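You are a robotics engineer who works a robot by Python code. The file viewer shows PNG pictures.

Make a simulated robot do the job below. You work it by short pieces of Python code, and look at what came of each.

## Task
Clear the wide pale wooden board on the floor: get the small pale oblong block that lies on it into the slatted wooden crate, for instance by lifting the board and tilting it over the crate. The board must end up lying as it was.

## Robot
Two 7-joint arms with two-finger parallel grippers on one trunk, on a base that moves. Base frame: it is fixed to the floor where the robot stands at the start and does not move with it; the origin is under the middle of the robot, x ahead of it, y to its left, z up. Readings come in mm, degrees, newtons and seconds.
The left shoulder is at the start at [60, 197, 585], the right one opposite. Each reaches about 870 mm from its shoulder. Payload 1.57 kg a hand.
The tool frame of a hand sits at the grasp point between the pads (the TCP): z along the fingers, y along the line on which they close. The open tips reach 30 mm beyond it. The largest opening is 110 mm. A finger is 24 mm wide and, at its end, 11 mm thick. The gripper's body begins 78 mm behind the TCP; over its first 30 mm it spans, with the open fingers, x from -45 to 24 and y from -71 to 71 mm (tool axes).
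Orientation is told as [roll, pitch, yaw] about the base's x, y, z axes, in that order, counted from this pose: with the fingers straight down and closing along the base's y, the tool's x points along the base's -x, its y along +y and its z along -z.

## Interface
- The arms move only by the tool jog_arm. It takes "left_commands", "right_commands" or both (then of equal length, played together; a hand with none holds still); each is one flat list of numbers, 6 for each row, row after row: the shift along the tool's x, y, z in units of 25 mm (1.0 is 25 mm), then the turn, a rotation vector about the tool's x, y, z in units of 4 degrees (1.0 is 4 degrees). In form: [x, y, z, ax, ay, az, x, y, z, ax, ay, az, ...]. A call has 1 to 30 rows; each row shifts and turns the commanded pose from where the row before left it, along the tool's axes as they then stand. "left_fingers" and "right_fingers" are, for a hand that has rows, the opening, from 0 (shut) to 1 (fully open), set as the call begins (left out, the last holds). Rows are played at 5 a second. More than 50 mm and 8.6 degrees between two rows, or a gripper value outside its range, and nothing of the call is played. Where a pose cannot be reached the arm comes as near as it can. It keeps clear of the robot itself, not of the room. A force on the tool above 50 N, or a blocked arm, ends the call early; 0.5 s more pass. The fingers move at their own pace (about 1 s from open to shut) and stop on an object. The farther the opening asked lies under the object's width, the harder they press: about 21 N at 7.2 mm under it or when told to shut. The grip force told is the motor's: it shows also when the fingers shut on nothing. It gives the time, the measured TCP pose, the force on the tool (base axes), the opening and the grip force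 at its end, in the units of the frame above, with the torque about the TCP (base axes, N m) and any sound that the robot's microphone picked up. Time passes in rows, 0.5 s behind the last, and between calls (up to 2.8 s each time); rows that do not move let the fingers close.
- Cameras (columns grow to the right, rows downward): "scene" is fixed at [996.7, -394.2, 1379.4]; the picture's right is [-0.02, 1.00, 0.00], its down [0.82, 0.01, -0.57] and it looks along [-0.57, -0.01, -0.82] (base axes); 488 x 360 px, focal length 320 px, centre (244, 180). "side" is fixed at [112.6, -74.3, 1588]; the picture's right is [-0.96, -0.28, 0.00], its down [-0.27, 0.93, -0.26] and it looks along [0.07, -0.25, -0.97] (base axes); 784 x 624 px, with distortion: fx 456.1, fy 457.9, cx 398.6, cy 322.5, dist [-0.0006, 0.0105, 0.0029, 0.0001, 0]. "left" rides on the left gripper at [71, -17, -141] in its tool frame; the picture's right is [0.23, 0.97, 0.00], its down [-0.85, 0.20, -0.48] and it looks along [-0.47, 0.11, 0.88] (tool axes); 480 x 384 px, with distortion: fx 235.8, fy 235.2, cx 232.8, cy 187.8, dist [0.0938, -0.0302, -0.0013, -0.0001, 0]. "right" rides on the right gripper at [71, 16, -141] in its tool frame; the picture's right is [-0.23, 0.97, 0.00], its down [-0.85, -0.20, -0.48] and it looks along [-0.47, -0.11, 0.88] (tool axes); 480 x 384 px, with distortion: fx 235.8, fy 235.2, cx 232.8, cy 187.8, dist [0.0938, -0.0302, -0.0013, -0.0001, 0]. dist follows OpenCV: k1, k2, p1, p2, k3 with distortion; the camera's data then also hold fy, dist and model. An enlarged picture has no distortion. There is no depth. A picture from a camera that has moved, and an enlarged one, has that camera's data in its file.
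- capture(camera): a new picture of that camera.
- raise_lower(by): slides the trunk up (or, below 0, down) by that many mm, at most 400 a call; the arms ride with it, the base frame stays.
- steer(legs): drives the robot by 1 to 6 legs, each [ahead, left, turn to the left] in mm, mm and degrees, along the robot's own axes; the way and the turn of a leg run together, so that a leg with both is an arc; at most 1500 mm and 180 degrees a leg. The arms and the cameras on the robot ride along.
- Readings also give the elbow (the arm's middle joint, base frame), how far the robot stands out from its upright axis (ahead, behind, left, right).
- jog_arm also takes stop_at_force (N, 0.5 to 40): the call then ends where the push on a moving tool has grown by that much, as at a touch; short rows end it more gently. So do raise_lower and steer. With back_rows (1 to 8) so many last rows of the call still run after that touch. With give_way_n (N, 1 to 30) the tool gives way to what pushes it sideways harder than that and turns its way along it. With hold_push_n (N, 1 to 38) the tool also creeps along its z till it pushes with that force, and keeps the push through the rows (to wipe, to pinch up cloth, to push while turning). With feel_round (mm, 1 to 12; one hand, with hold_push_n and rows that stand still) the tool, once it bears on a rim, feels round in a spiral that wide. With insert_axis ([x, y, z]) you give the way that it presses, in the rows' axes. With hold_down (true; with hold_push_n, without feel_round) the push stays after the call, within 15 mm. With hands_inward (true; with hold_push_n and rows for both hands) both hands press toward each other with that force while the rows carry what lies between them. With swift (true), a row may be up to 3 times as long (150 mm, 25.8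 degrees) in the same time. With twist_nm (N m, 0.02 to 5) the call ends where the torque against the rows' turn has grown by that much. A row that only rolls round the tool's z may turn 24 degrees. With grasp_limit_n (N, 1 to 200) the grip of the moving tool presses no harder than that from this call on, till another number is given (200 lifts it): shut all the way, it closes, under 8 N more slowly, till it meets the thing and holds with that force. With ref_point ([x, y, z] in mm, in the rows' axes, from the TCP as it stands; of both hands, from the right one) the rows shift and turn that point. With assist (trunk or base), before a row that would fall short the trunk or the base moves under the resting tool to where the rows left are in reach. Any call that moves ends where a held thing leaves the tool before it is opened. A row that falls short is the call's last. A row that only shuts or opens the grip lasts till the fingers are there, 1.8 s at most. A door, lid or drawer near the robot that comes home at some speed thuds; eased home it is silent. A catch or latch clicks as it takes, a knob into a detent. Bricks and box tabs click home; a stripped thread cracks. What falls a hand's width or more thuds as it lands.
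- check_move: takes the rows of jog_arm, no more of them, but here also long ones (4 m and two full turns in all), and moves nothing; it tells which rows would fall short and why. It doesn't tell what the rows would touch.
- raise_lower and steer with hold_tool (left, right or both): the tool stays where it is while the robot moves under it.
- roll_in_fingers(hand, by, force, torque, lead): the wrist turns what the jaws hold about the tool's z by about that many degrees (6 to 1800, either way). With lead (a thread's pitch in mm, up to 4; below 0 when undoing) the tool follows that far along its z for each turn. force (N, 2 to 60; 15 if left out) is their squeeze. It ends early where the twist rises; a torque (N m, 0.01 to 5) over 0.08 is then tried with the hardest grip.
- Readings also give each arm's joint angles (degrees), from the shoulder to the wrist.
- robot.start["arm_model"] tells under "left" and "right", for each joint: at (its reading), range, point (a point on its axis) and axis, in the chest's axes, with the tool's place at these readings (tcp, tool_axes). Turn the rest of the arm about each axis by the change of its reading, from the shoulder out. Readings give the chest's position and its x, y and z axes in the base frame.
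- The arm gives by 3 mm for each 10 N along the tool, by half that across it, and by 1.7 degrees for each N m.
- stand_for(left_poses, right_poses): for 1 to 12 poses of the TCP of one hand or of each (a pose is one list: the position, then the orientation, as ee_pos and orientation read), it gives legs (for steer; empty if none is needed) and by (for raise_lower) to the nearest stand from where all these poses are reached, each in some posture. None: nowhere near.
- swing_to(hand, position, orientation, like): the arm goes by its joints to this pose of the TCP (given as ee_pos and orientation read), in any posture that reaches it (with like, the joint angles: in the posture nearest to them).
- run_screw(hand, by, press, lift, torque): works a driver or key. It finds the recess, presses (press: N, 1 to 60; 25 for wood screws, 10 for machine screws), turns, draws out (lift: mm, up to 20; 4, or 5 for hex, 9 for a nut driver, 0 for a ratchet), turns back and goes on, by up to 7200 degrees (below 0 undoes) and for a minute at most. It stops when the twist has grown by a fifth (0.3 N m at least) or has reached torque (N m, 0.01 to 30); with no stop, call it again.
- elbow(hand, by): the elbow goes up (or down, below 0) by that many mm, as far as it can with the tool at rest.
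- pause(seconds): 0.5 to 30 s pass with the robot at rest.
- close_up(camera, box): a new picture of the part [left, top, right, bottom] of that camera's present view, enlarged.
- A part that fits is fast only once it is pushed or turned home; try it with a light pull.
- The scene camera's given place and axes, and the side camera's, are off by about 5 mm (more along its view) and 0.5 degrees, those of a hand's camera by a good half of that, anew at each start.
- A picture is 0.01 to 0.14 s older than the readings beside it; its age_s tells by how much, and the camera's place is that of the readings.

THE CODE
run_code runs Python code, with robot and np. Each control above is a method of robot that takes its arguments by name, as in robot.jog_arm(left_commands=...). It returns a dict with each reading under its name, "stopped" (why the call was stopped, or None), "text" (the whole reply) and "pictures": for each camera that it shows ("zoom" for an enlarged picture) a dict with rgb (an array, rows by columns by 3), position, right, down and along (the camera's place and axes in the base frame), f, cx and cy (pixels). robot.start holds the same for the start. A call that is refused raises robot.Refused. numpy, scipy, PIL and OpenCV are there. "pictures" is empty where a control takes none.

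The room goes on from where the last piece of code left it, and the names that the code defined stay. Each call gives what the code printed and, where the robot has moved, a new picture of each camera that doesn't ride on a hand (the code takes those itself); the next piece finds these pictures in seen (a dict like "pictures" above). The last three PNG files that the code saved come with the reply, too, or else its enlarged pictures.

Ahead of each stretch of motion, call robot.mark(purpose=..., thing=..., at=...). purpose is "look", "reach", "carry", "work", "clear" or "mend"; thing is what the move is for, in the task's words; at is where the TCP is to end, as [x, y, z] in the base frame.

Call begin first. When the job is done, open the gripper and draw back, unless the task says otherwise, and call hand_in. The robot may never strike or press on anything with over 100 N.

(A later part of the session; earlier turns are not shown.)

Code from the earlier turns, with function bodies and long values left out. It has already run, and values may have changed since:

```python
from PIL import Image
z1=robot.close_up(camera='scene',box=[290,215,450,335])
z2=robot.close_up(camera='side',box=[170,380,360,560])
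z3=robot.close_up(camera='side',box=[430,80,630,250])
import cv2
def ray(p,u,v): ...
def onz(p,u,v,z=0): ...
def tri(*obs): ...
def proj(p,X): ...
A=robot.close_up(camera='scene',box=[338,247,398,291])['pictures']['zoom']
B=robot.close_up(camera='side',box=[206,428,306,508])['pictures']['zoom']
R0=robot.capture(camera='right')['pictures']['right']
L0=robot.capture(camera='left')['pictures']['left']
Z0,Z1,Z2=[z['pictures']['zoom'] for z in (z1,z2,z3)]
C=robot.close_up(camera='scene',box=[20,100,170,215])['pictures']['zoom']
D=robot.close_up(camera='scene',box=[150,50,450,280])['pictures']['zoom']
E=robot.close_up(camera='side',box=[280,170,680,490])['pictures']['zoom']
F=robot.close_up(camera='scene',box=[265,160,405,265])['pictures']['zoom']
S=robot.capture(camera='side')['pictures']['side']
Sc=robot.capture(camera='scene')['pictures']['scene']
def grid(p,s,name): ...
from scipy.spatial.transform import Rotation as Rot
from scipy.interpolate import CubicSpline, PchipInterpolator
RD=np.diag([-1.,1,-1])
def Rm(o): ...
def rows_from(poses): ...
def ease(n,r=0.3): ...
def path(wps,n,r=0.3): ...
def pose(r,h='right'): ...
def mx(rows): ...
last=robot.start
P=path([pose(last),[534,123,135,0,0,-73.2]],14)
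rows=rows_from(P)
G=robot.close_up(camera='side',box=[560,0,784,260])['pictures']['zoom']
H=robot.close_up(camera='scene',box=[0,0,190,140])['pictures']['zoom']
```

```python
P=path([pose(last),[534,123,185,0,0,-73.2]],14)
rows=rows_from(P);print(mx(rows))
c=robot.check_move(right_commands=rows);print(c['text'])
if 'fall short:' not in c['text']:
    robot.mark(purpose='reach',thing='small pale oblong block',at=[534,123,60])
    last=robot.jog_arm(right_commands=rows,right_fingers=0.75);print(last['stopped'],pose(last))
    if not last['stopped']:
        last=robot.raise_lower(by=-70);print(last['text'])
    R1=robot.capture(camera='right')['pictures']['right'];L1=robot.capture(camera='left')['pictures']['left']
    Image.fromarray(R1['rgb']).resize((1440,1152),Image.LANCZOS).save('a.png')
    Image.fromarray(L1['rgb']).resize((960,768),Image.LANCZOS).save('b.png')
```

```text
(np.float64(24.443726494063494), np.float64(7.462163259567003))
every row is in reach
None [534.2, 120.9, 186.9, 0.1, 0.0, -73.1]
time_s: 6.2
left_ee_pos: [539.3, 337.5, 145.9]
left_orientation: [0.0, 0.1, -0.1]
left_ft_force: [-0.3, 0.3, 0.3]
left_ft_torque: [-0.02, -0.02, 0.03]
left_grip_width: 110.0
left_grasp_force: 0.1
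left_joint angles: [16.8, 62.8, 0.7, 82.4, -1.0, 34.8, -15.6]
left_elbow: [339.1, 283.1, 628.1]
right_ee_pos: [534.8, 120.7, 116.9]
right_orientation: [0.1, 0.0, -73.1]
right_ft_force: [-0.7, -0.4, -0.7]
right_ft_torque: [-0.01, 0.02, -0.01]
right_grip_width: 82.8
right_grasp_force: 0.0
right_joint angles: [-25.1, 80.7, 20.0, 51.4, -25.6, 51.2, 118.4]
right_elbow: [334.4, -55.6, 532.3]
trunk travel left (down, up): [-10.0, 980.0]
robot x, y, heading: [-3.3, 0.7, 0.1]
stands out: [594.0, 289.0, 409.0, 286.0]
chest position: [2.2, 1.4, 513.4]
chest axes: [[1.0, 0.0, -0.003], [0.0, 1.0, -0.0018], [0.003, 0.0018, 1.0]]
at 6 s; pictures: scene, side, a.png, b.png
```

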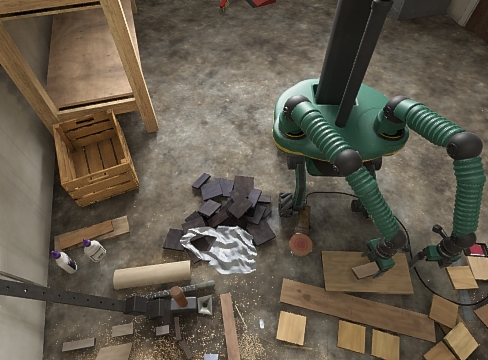

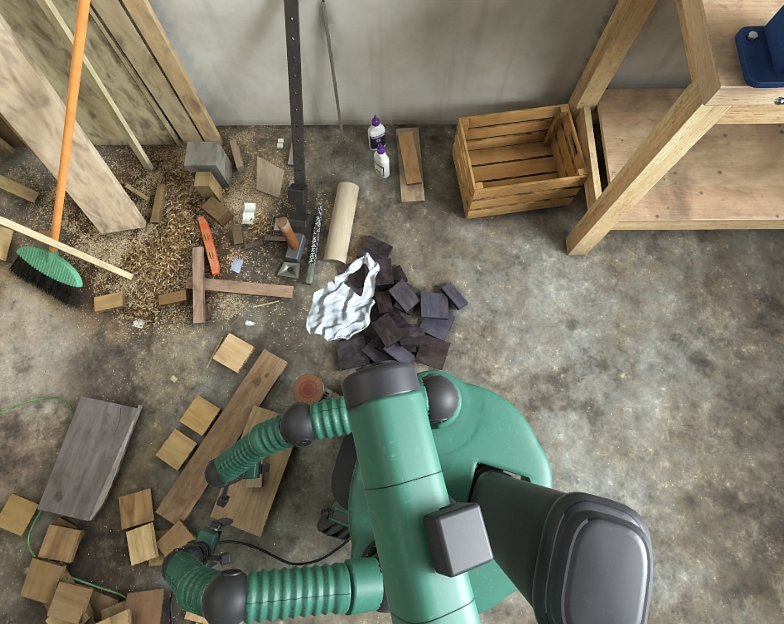

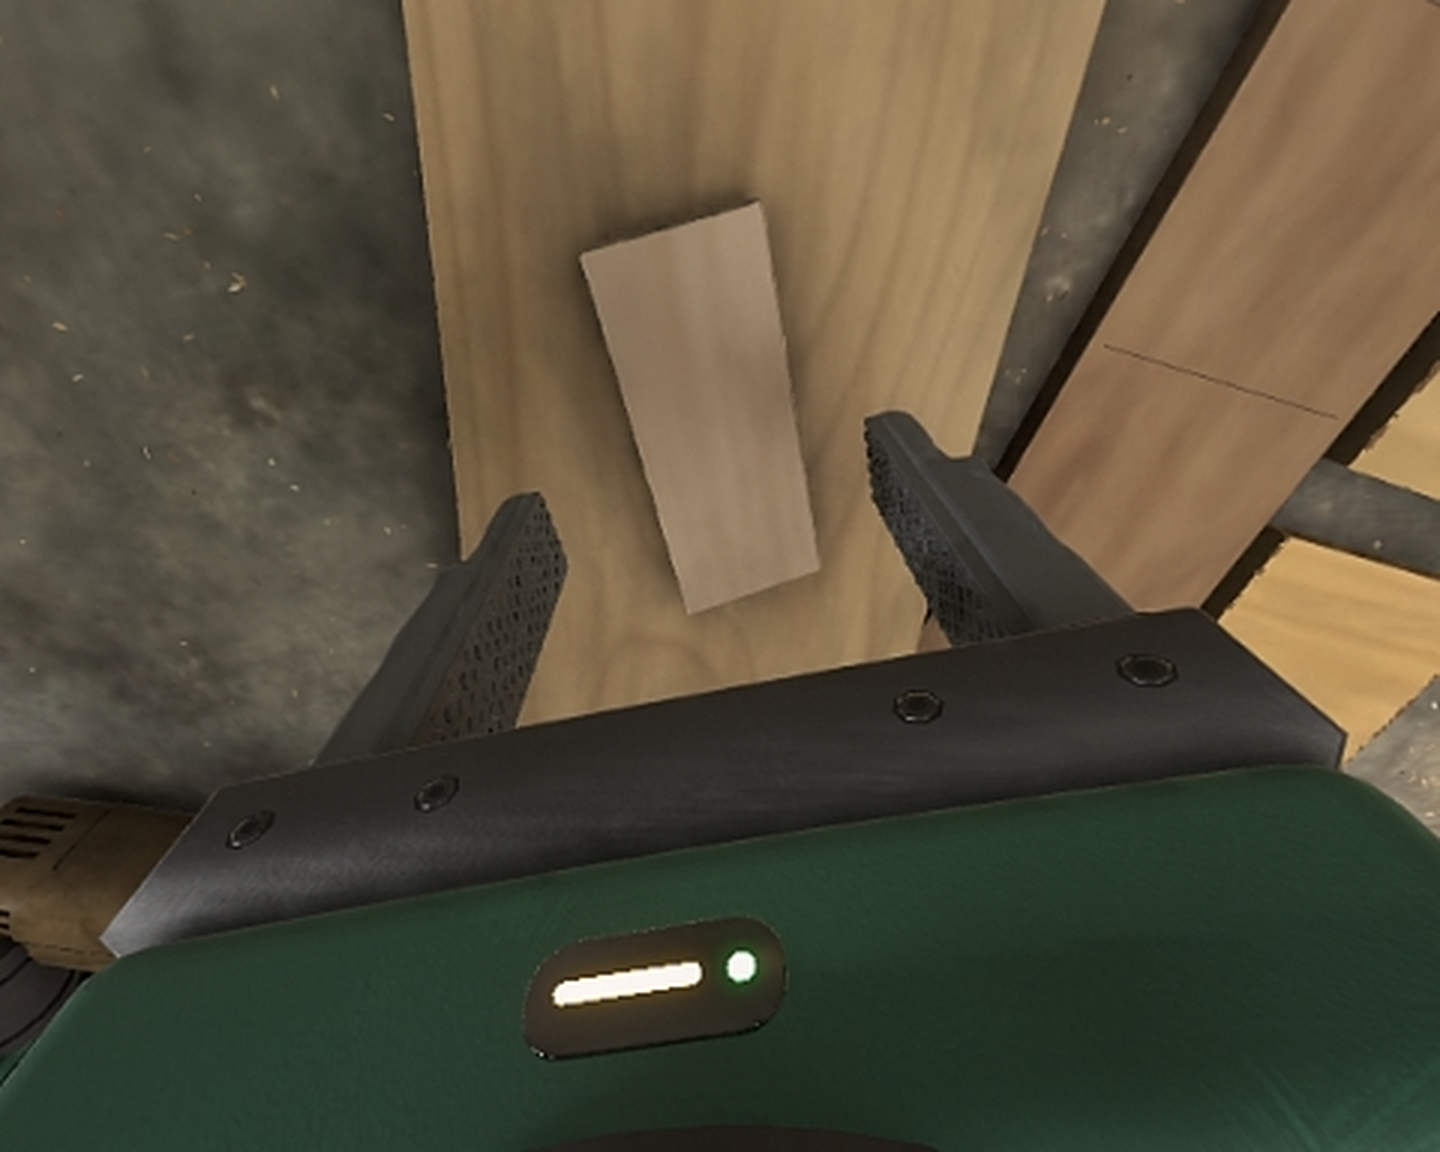

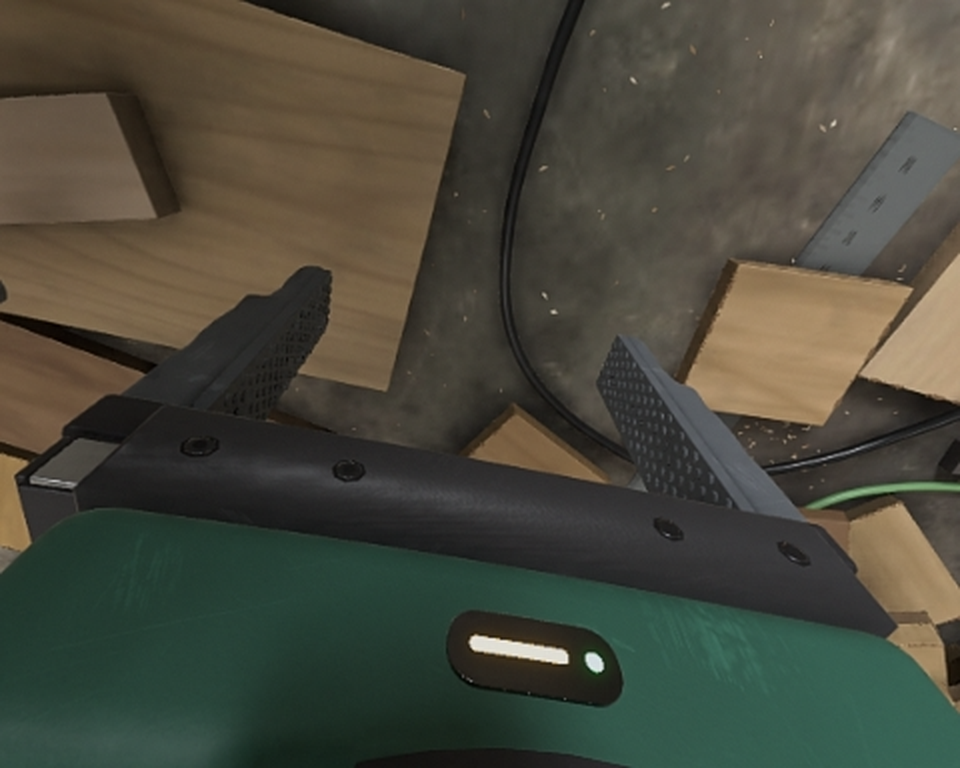

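```python
cr=[(690,614),(581,257),(760,201),(819,568)]
print(tri((R1,581/3,257/3),(L1,53,46.5),(L0,96,49)))
print(tri((R1,760/3,201/3),(L1,79,109),(L0,112,97.5)))
print(tri((R1,819/3,568/3),(L0,16.5,101.5)))
print(tri((R1,690/3,614/3),(A,235/2,348/2),(B,452,163)))
for z in (42,46,50):
    Q=np.array([onz(R1,u/3,v/3,z) for u,v in cr]);print(z,Q.round(1).tolist(),Q.mean(0).round(1),np.linalg.norm(Q[1]-Q[2]).round(1),np.linalg.norm(Q[1]-Q[0]).round(1),
      np.degrees(np.arctan2(*(Q[1]-Q[0])[[1,0]])).round(1),np.degrees(np.arctan2(*(Q[2]-Q[3])[[1,0]])).round(1))
X=tri((R1,760/3,201/3),(L1,79,109),(L0,112,97.5))[0]
for h in (0,18,20,22,24,26): print(h,proj(L1,X-[0,0,h])*2)
```

```text
(array([497.4, 169.5,  38.6]), [0.3, 0.9, 1.2])
(array([545.7, 186.2,  40.3]), [0.8, 0.9, 1.6])
(array([581.4,  68.7,  29.5]), [0.4, 0.4])
(array([531.2,  57.9,  50.3]), [3.8, 2.9, 1.0])
42 [[535.1, 53.8, 42.0], [498.1, 169.8, 42.0], [546.3, 186.4, 42.0], [578.9, 75.7, 42.0]] [539.6 121.4  42. ] 50.9 121.8 107.6 106.4
46 [[535.0, 56.3, 46.0], [498.7, 170.3, 46.0], [546.0, 186.6, 46.0], [578.0, 77.9, 46.0]] [539.4 122.8  46. ] 50.0 119.6 107.6 106.4
50 [[534.9, 58.9, 50.0], [499.3, 170.7, 50.0], [545.7, 186.7, 50.0], [577.1, 80.1, 50.0]] [539.2 124.1  50. ] 49.1 117.3 107.6 106.4
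0 [158.12426597 216.27731271]
18 [177.91121107 210.11444611]
20 [179.95182173 209.47701736]
22 [181.96332285 208.84831424]
24 [183.94633365 208.22815219]
26 [185.90145612 207.61635198]
at 6 s; pictures: none, as the robot has not moved
```

```python
P=path([pose(last),[539.5,120.5,54,0,0,-73]],7)
rows=rows_from(P);c=robot.check_move(right_commands=rows);print(c['text'])
if 'fall short:' not in c['text']:
    robot.mark(purpose='reach',thing='small pale oblong block',at=[539.5,120.5,54])
    last=robot.jog_arm(right_commands=rows,stop_at_force=8);print(last['stopped'],pose(last),last['right_ft_force'])
    if not last['stopped']:
        last=robot.jog_arm(right_commands=[0]*6,right_fingers=0.0);print(last['text'])
    R2=robot.capture(camera='right')['pictures']['right'];L2=robot.capture(camera='left')['pictures']['left']
    Image.fromarray(np.hstack([L2['rgb'],R2['rgb']])).resize((1920,768),Image.LANCZOS).save('a.png')
```

```text
every row is in reach
stopped in row 7 (right hand): the force on the tool changed by as much as was asked; the commanded pose now lies on the row's line, as far along as the tool got [538.2, 121.9, 62.4, 0.1, 0.0, -73.1] [-0.1, 0.1, 2.0]
at 10 s; pictures: scene, side, a.png
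```

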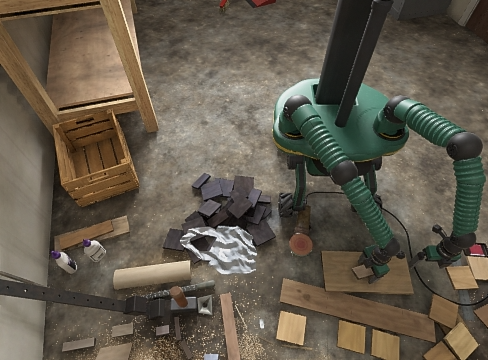

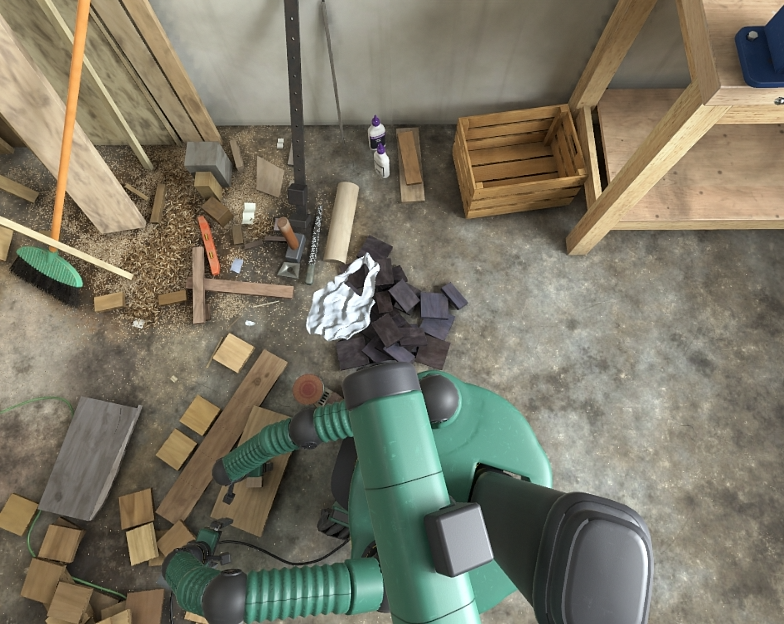

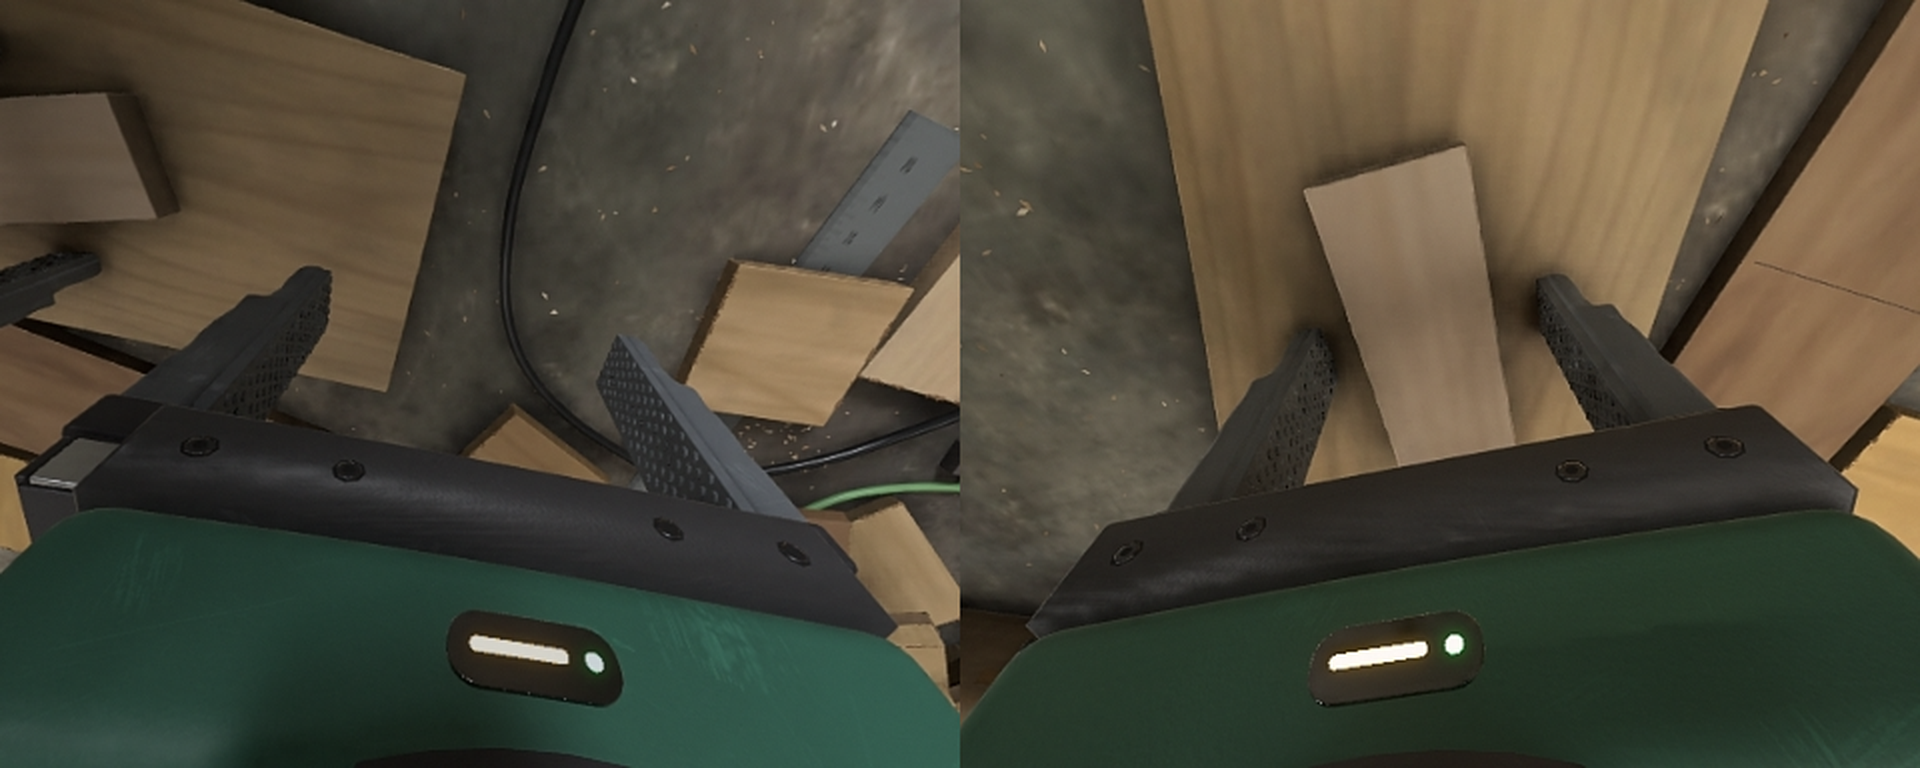

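```python
print(last['text'])
print(tri((R1,581/3,257/3),(R2,(1304-960)/2,189/2)),tri((R2,(1304-960)/2,189/2),(L2,53,46.5)))
print(tri((R1,760/3,201/3),(R2,(1465-960)/2,146/2)),tri((R2,(1465-960)/2,146/2),(L2,79,109)))
p=pose(last);T=np.array(p[:3]);Rr=Rm(p[3:])
for x in (-10,10):
    X=T+Rr@[x,41.4,30];print(X.round(1),proj(L2,X)*2,proj(R2,X)*2+[960,0])
a=robot.close_up(camera='left',box=[0,60,125,160])['pictures']['zoom']
b=robot.close_up(camera='scene',box=[335,235,415,295])['pictures']['zoom']
Image.fromarray(a['rgb']).resize((960,768),Image.LANCZOS).save('a.png');Image.fromarray(b['rgb']).resize((976,720),Image.LANCZOS).save('b.png')
```

```text
time_s: 9.5
left_ee_pos: [539.3, 337.5, 145.5]
left_orientation: [0.0, 0.1, -0.1]
left_ft_force: [0.7, -0.5, 0.5]
left_ft_torque: [0.01, 0.03, 0.01]
left_grip_width: 110.0
left_grasp_force: 0.1
left_joint angles: [16.8, 62.9, 0.7, 82.3, -1.0, 34.8, -15.7]
left_elbow: [339.1, 283.1, 628.1]
right_ee_pos: [538.2, 121.9, 62.4]
right_orientation: [0.1, 0.0, -73.1]
right_ft_force: [-0.1, 0.1, 2.0]
right_ft_torque: [0.02, 0.06, 0.06]
right_grip_width: 82.7
right_grasp_force: 0.1
right_joint angles: [-26.1, 93.0, 23.2, 36.9, -29.3, 53.4, 116.4]
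right_elbow: [330.1, -49.0, 463.5]
right joints allow a turn about the tool's z of: [0.0, -290.0]
trunk travel left (down, up): [-10.0, 980.0]
robot x, y, heading: [-3.3, 0.7, 0.1]
stands out: [599.0, 289.0, 409.0, 286.0]
chest position: [2.0, 1.4, 513.6]
chest axes: [[1.0, 0.0, -0.0026], [0.0, 1.0, -0.0017], [0.0026, 0.0017, 1.0]]
stopped in row 7 (right hand): the force on the tool changed by as much as was asked; the commanded pose now lies on the row's line, as far along as the tool got
(array([496.7, 170.4,  35.7]), [1.4, 1.4]) (array([497.7, 172.7,  44. ]), [0.4, 0.4])
(array([551.8, 184.2, -31. ]), [0.1, 0.1]) (array([545.9, 187.7,  42.8]), [0.2, 0.2])
[580.8 124.4  32.5] [ 40.26451793 251.30446441] [1534.75253839  335.55915999]
[575.  143.5  32.5] [ 80.45335988 249.54425357] [1528.40786794  286.65280375]
at 10 s; pictures: a.png, b.png
```

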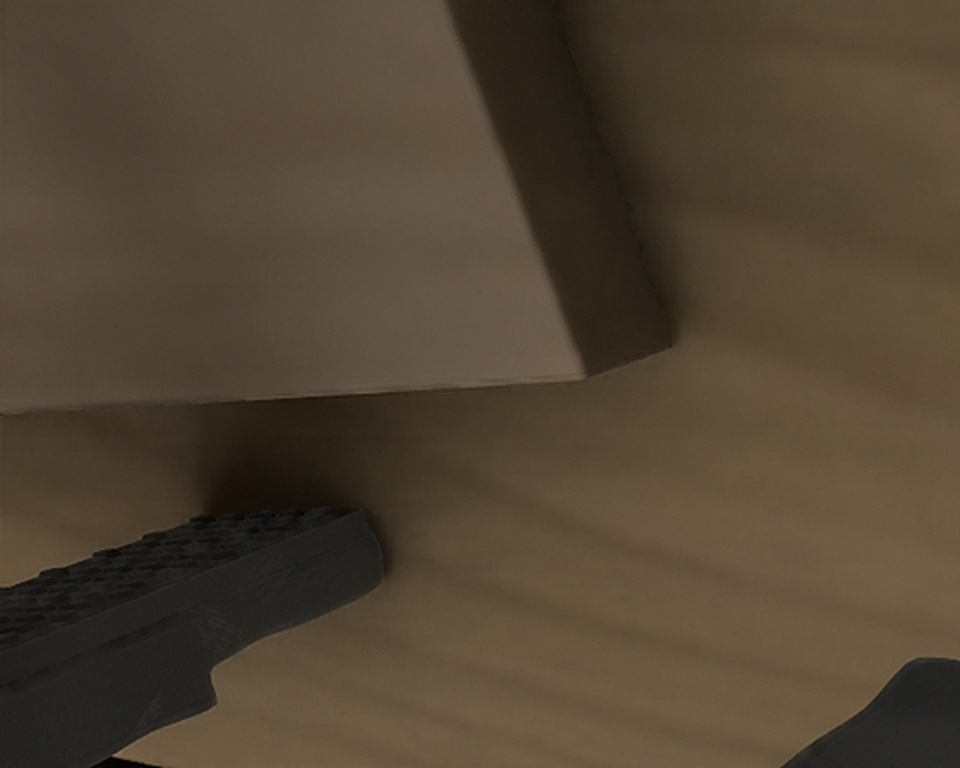

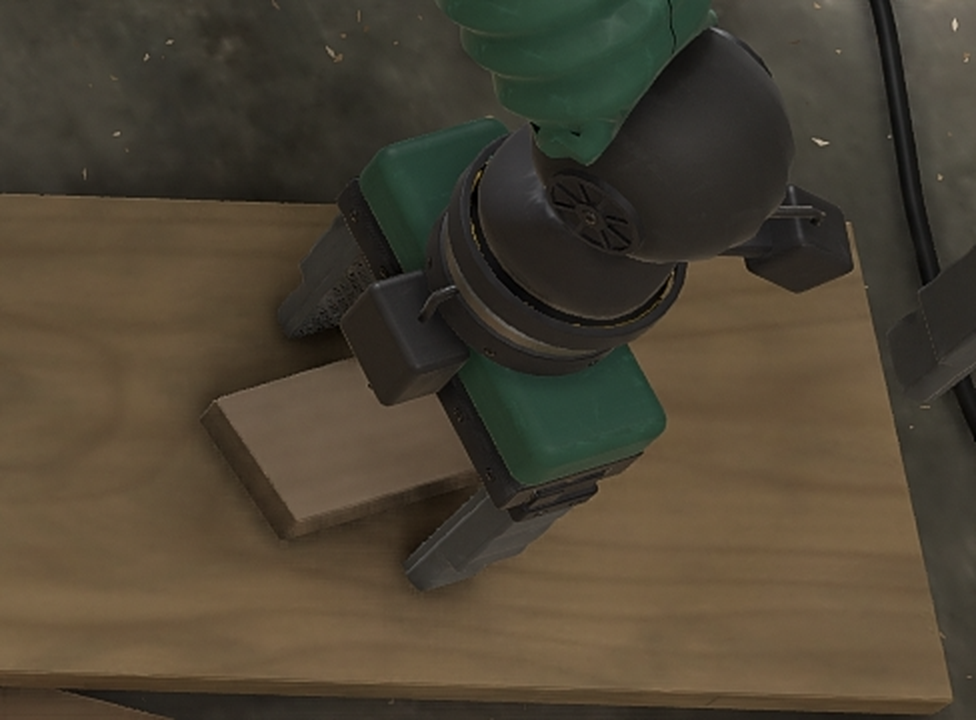

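```python
robot.mark(purpose='reach',thing='small pale oblong block',at=[538.2,121.9,64.4])
last=robot.jog_arm(right_commands=[0,0,-2/25,0,0,0]+[0]*18,right_fingers=0.0);print(last['text'])
R3=robot.capture(camera='right')['pictures']['right'];L3=robot.capture(camera='left')['pictures']['left']
Image.fromarray(np.hstack([L3['rgb'],R3['rgb']])).resize((1920,768),Image.LANCZOS).save('a.png')
grasp=pose(last)
```

```text
time_s: 10.6
left_ee_pos: [539.4, 337.5, 145.5]
left_orientation: [0.0, 0.1, -0.1]
left_ft_force: [0.0, -0.6, 0.3]
left_mean force: [-0.19, 0.04, 0.39]
left_ft_torque: [-0.01, -0.02, 0.0]
left_grip_width: 110.0
left_grasp_force: 0.0
left_joint angles: [16.8, 62.9, 0.7, 82.3, -1.0, 34.7, -15.6]
left_elbow: [339.1, 283.1, 628.1]
right_ee_pos: [537.0, 120.7, 63.1]
right_orientation: [-0.3, -0.1, -73.2]
right_ft_force: [0.2, 0.1, 0.1]
right_mean force: [-0.01, -0.18, 0.22]
right_ft_torque: [-0.02, 0.04, -0.02]
right_grip_width: 47.8
right_grasp_force: 21.5
right_joint angles: [-26.1, 92.5, 23.1, 37.7, -29.3, 53.5, 116.6]
right_elbow: [330.2, -52.9, 468.1]
right joints allow a turn about the tool's z of: [0.0, -290.0]
trunk travel left (down, up): [-10.0, 980.0]
robot x, y, heading: [-3.3, 0.7, 0.1]
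stands out: [598.0, 289.0, 409.0, 286.0]
chest position: [2.2, 1.4, 513.7]
chest axes: [[1.0, 0.0, -0.0031], [0.0, 1.0, -0.0018], [0.0031, 0.0018, 1.0]]
at 11 s; pictures: scene, side, a.png
```

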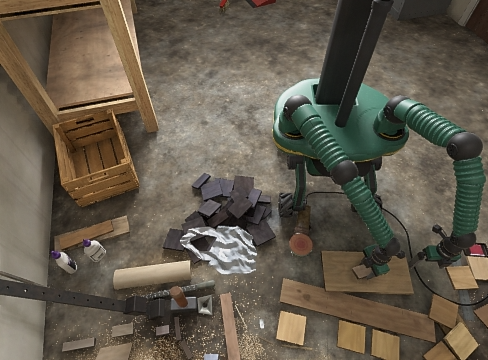

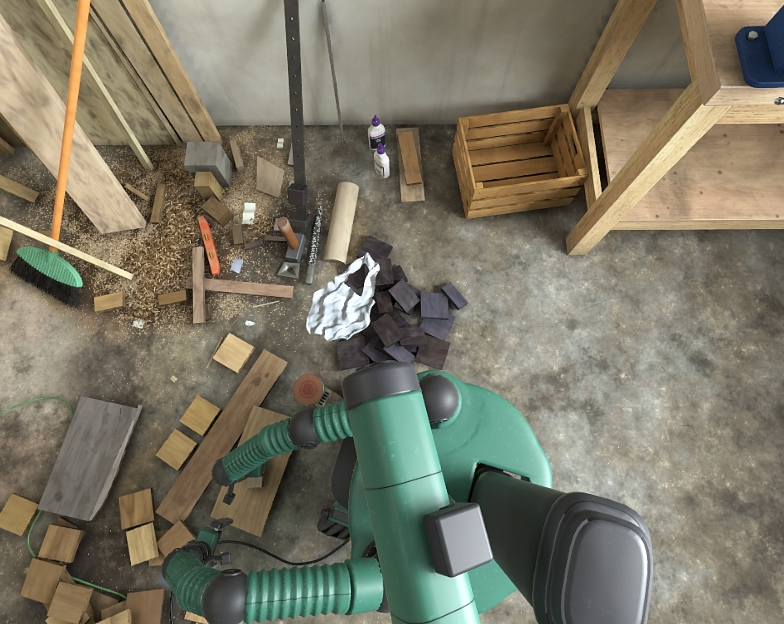

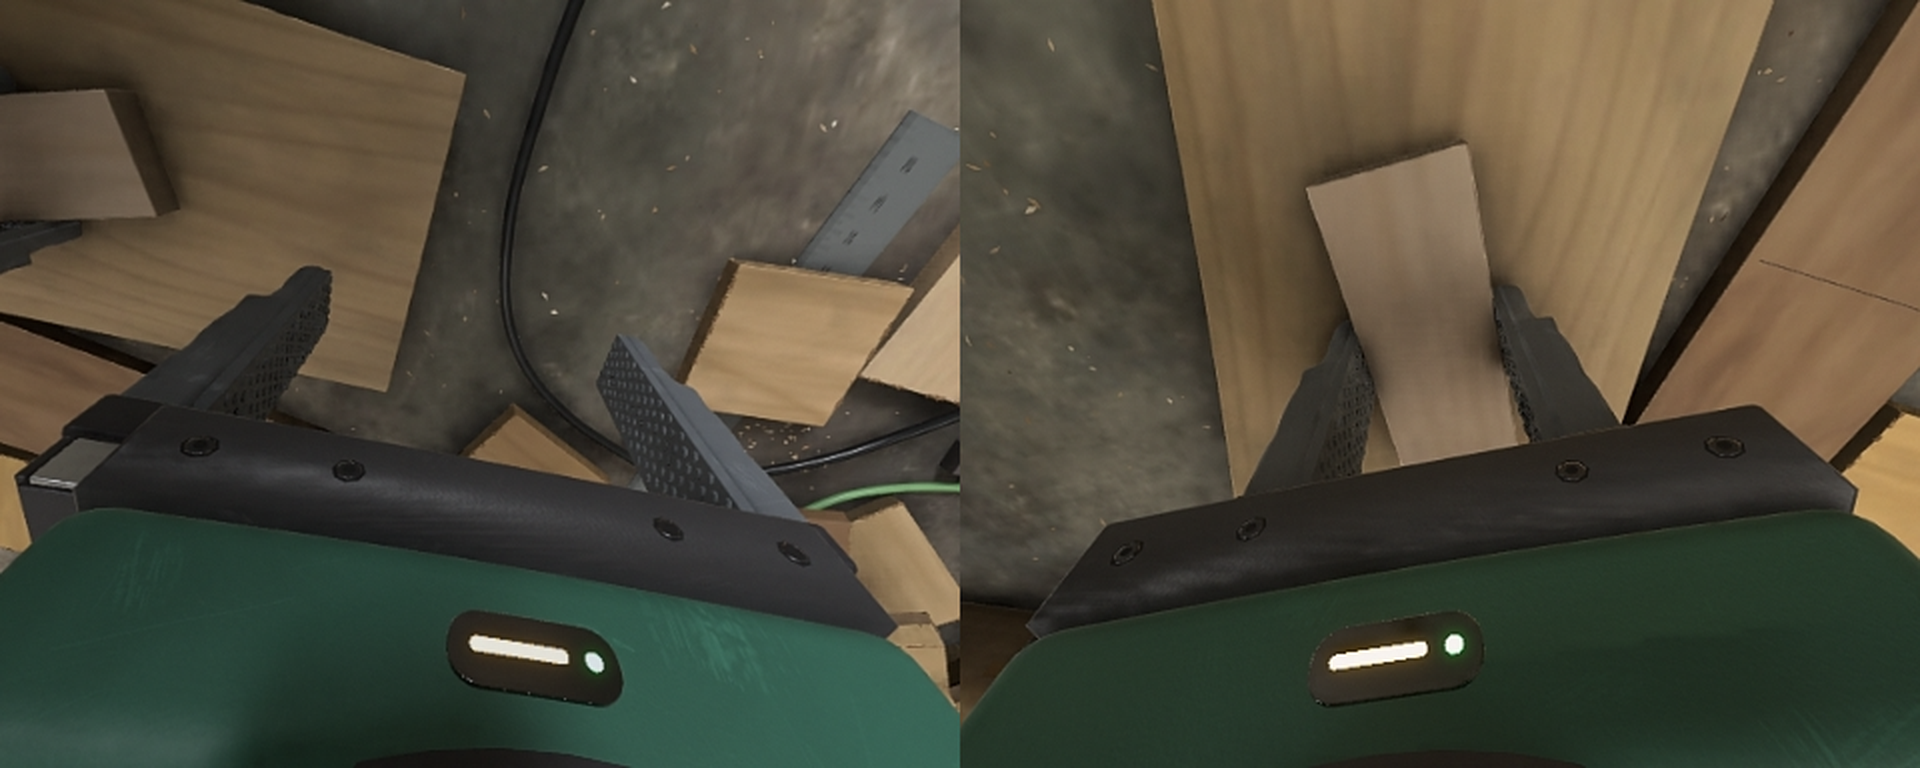

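```python
S=seen['side'];Sc=seen['scene']
print('disc',tri((S,308,389),(Sc,301,244)))
print('mallet top',tri((S,283,222),(Sc,175,290)))
p=pose(last)
W=[p,[535,112,140,0,0,-74],[545,-110,260,0,0,-98],[500,-420,295,0,0,-130],[340,-660,295,0,0,-155]]
P=path(W,29,0.25);rows=rows_from(P);print(mx(rows))
print(robot.check_move(right_commands=rows+[0,0,250/25,0,0,0])['text'])
def top(p):
    xs=np.arange(700,-1100,-2.5);ys=np.arange(700,-1500,-2.5)
    X,Y=np.meshgrid(xs,ys,indexing='ij');q=np.stack([X,Y,0*X],-1)-p['position']
    z=q@p['along'];u=p['f']*(q@p['right'])/z+p['cx'];v=p.get('fy',p['f'])*(q@p['down'])/z+p['cy']
    im=cv2.remap(p['rgb'],u.astype('f4'),v.astype('f4'),cv2.INTER_CUBIC)
    f=lambda x,y:(int((700-y)/2.5),int((700-x)/2.5))
    for (x,y),c in [((0,0),(255,255,0)),((-340,0),(0,255,255)),((-340,-490),(255,0,0))]:
        cv2.rectangle(im,f(x+290,y+265),f(x-290,y-275),c,1)
    cv2.circle(im,f(3,-1150),5,(255,0,0),-1);cv2.line(im,f(-280,-687),f(3,-1150),(255,0,0),1);cv2.circle(im,f(202,-153),5,(0,0,255),-1)
    return im
Image.fromarray(np.hstack([top(S),top(Sc)])).save('a.png')
```

```text
disc (array([ 444.2, -160.5,  101.1]), [0.4, 0.4])
mallet top (array([ 678.7, -646.2,  220.7]), [0.6, 0.6])
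(np.float64(50.51734833155926), np.float64(5.180022496187221))
every row is in reach
at 11 s; pictures: scene, side, a.png
```

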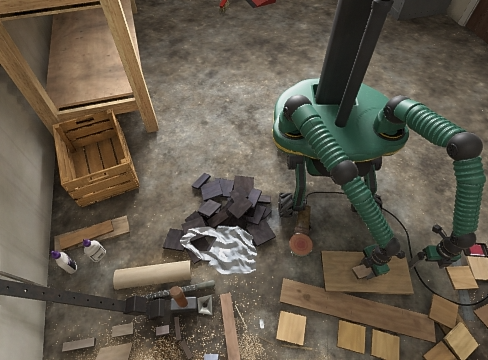

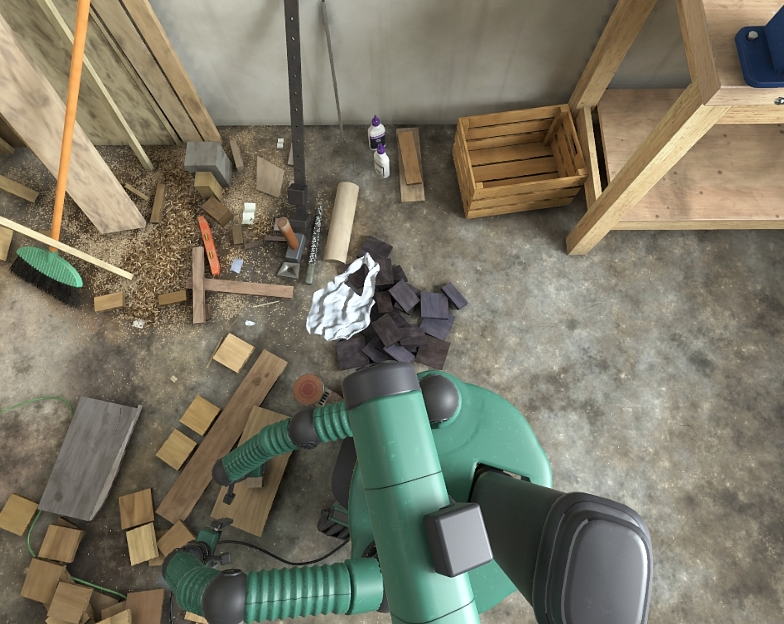

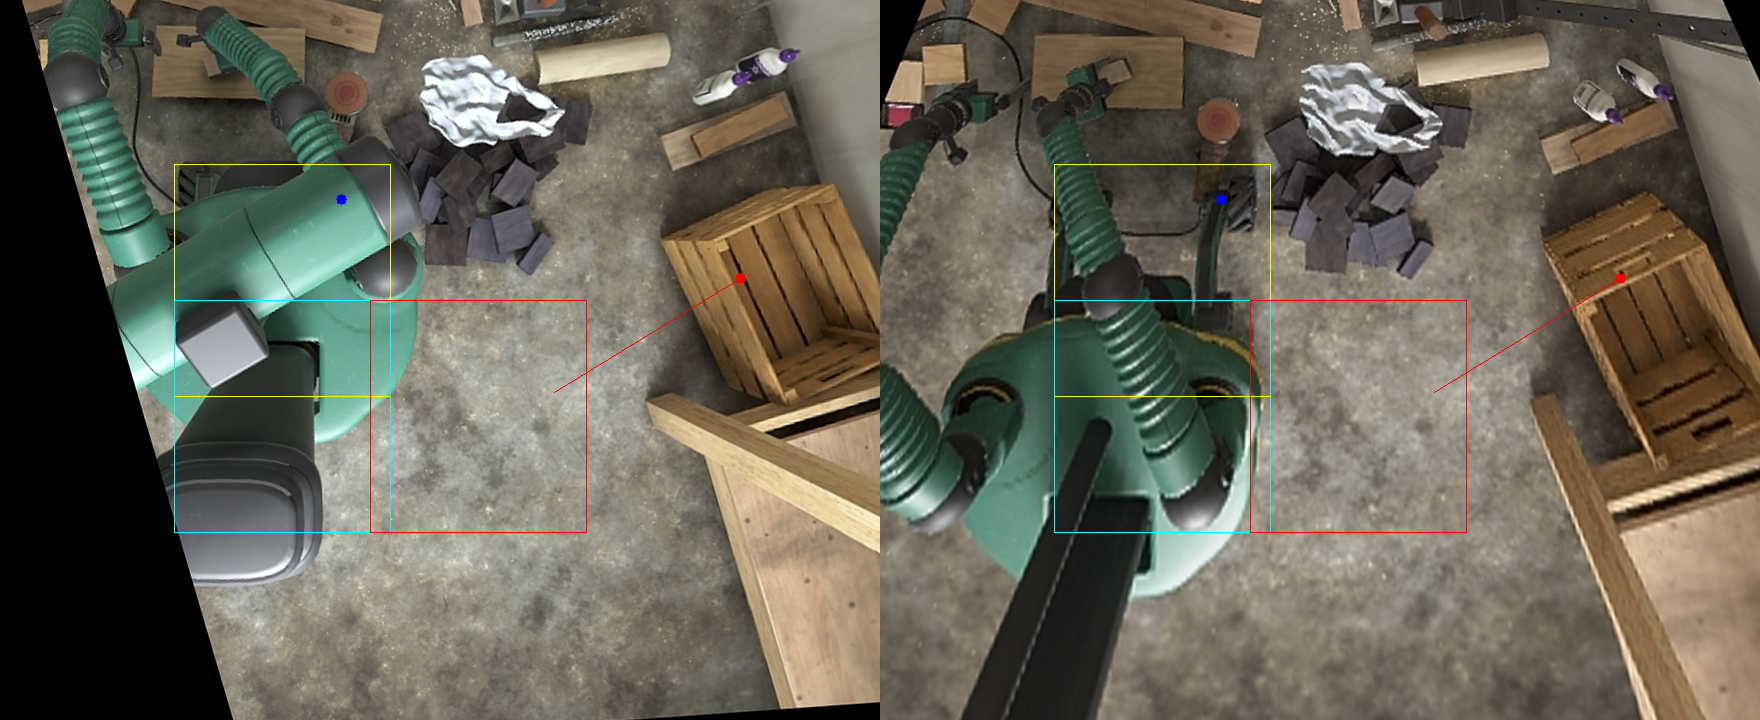

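```python
W=[p,[535,112,140,0,0,-74],[545,-110,260,0,0,-98],[500,-420,295,0,0,-130],[340,-670,295,0,0,-155]]
P=path(W,30,0.24);rows=rows_from(P);print(mx(rows))
c=robot.check_move(right_commands=rows);print(c['text'])
if 'fall short:' not in c['text']:
    robot.mark(purpose='carry',thing='small pale oblong block',at=[0,-1140,48])
    last=robot.jog_arm(right_commands=rows);print(last['text'])
    print(robot.check_move(right_commands=[0,0,255/25,0,0,0])['text'])
    R4=robot.capture(camera='right')['pictures']['right'];L4=robot.capture(camera='left')['pictures']['left']
    Image.fromarray(np.hstack([L4['rgb'],R4['rgb']])).resize((1920,768),Image.LANCZOS).save('a.png')
```

```text
(np.float64(48.8462653345658), np.float64(4.985450695085477))
every row is in reach
time_s: 17.5
left_ee_pos: [539.3, 337.2, 146.1]
left_orientation: [0.1, 0.1, -0.1]
left_ft_force: [0.4, 0.2, 0.1]
left_ft_torque: [-0.02, 0.02, 0.04]
left_grip_width: 110.0
left_grasp_force: 0.1
left_joint angles: [16.9, 63.1, 0.7, 82.2, -1.0, 34.8, -15.7]
left_elbow: [339.3, 281.1, 625.7]
right_ee_pos: [340.9, -671.1, 291.1]
right_orientation: [-0.2, 0.2, -154.7]
right_ft_force: [-1.0, 0.0, -0.8]
right_ft_torque: [0.0, 0.0, -0.03]
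right_grip_width: 47.8
right_grasp_force: 21.0
right_joint angles: [63.9, 53.6, 7.7, 69.1, -6.8, 57.8, 99.0]
right_elbow: [181.2, -436.6, 673.9]
right joints allow a turn about the tool's z of: [100.0, -300.0]
trunk travel left (down, up): [-10.0, 980.0]
robot x, y, heading: [-3.3, 0.7, 0.1]
stands out: [591.0, 289.0, 408.0, 733.0]
chest position: [0.9, -0.1, 514.4]
chest axes: [[1.0, 0.0, -0.0023], [0.0, 1.0, 0.0013], [0.0023, -0.0013, 1.0]]
every row is in reach
at 18 s; pictures: scene, side, a.png
```

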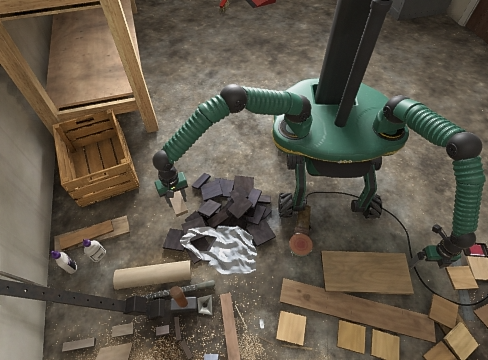

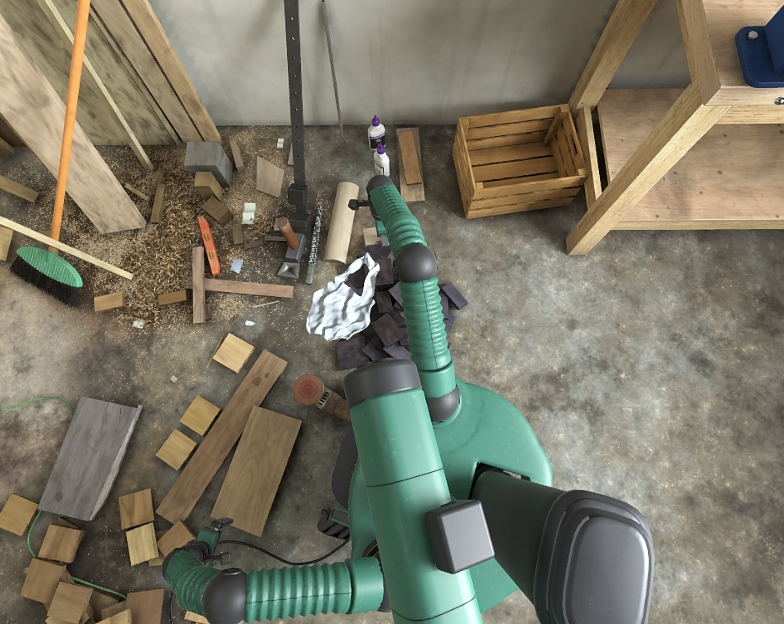

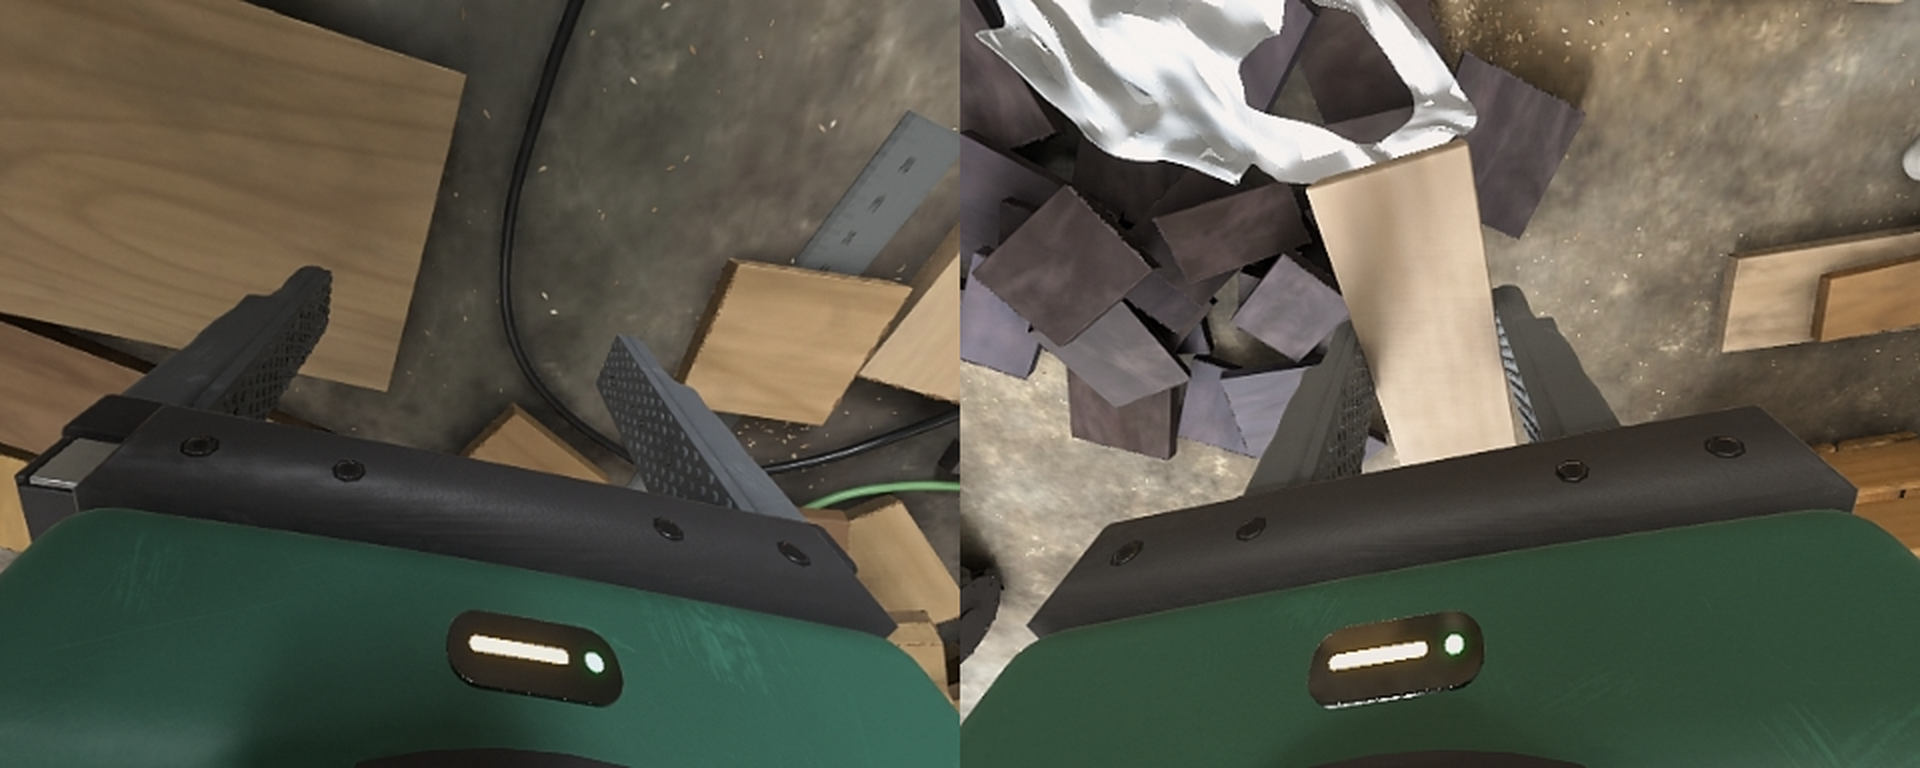

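```python
robot.mark(purpose='carry',thing='small pale oblong block',at=[0,-1146,48])
last=robot.steer(legs=[[-335,0,0],[0,-475,0]]);print(last['text'])
R5=robot.capture(camera='right')['pictures']['right'];L5=robot.capture(camera='left')['pictures']['left']
Image.fromarray(np.hstack([L5['rgb'],R5['rgb']])).resize((1920,768),Image.LANCZOS).save('a.png')
```

```text
time_s: 22.9
left_ee_pos: [200.6, -80.5, 146.7]
left_orientation: [0.0, 0.0, -0.4]
left_ft_force: [-0.5, 0.0, -0.2]
left_ft_torque: [-0.01, -0.03, 0.0]
left_grip_width: 110.0
left_grasp_force: 0.0
left_joint angles: [16.9, 63.1, 0.7, 82.2, -1.0, 34.8, -15.7]
left_elbow: [1.6, -136.2, 621.9]
right_ee_pos: [-2.4, -1088.9, 292.0]
right_orientation: [-0.4, 0.2, -155.0]
right_ft_force: [-0.2, 0.4, 0.1]
right_ft_torque: [-0.02, 0.01, 0.0]
right_grip_width: 0.0
right_grasp_force: 15.3
right_joint angles: [63.9, 53.8, 7.7, 68.6, -6.7, 58.3, 98.9]
right_elbow: [-158.9, -853.3, 673.1]
trunk travel left (down, up): [-10.0, 980.0]
robot x, y, heading: [-339.1, -414.7, -0.5]
stands out: [591.0, 322.0, 408.0, 734.0]
chest position: [-339.1, -414.6, 514.0]
chest axes: [[1.0, -0.0068, -0.0023], [0.0068, 1.0, 0.0012], [0.0023, -0.0012, 1.0]]
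heard: thud
stopped in leg 2: the held thing left the tool; the commanded pose is now the measured one
at 23 s; pictures: scene, side, a.png
```

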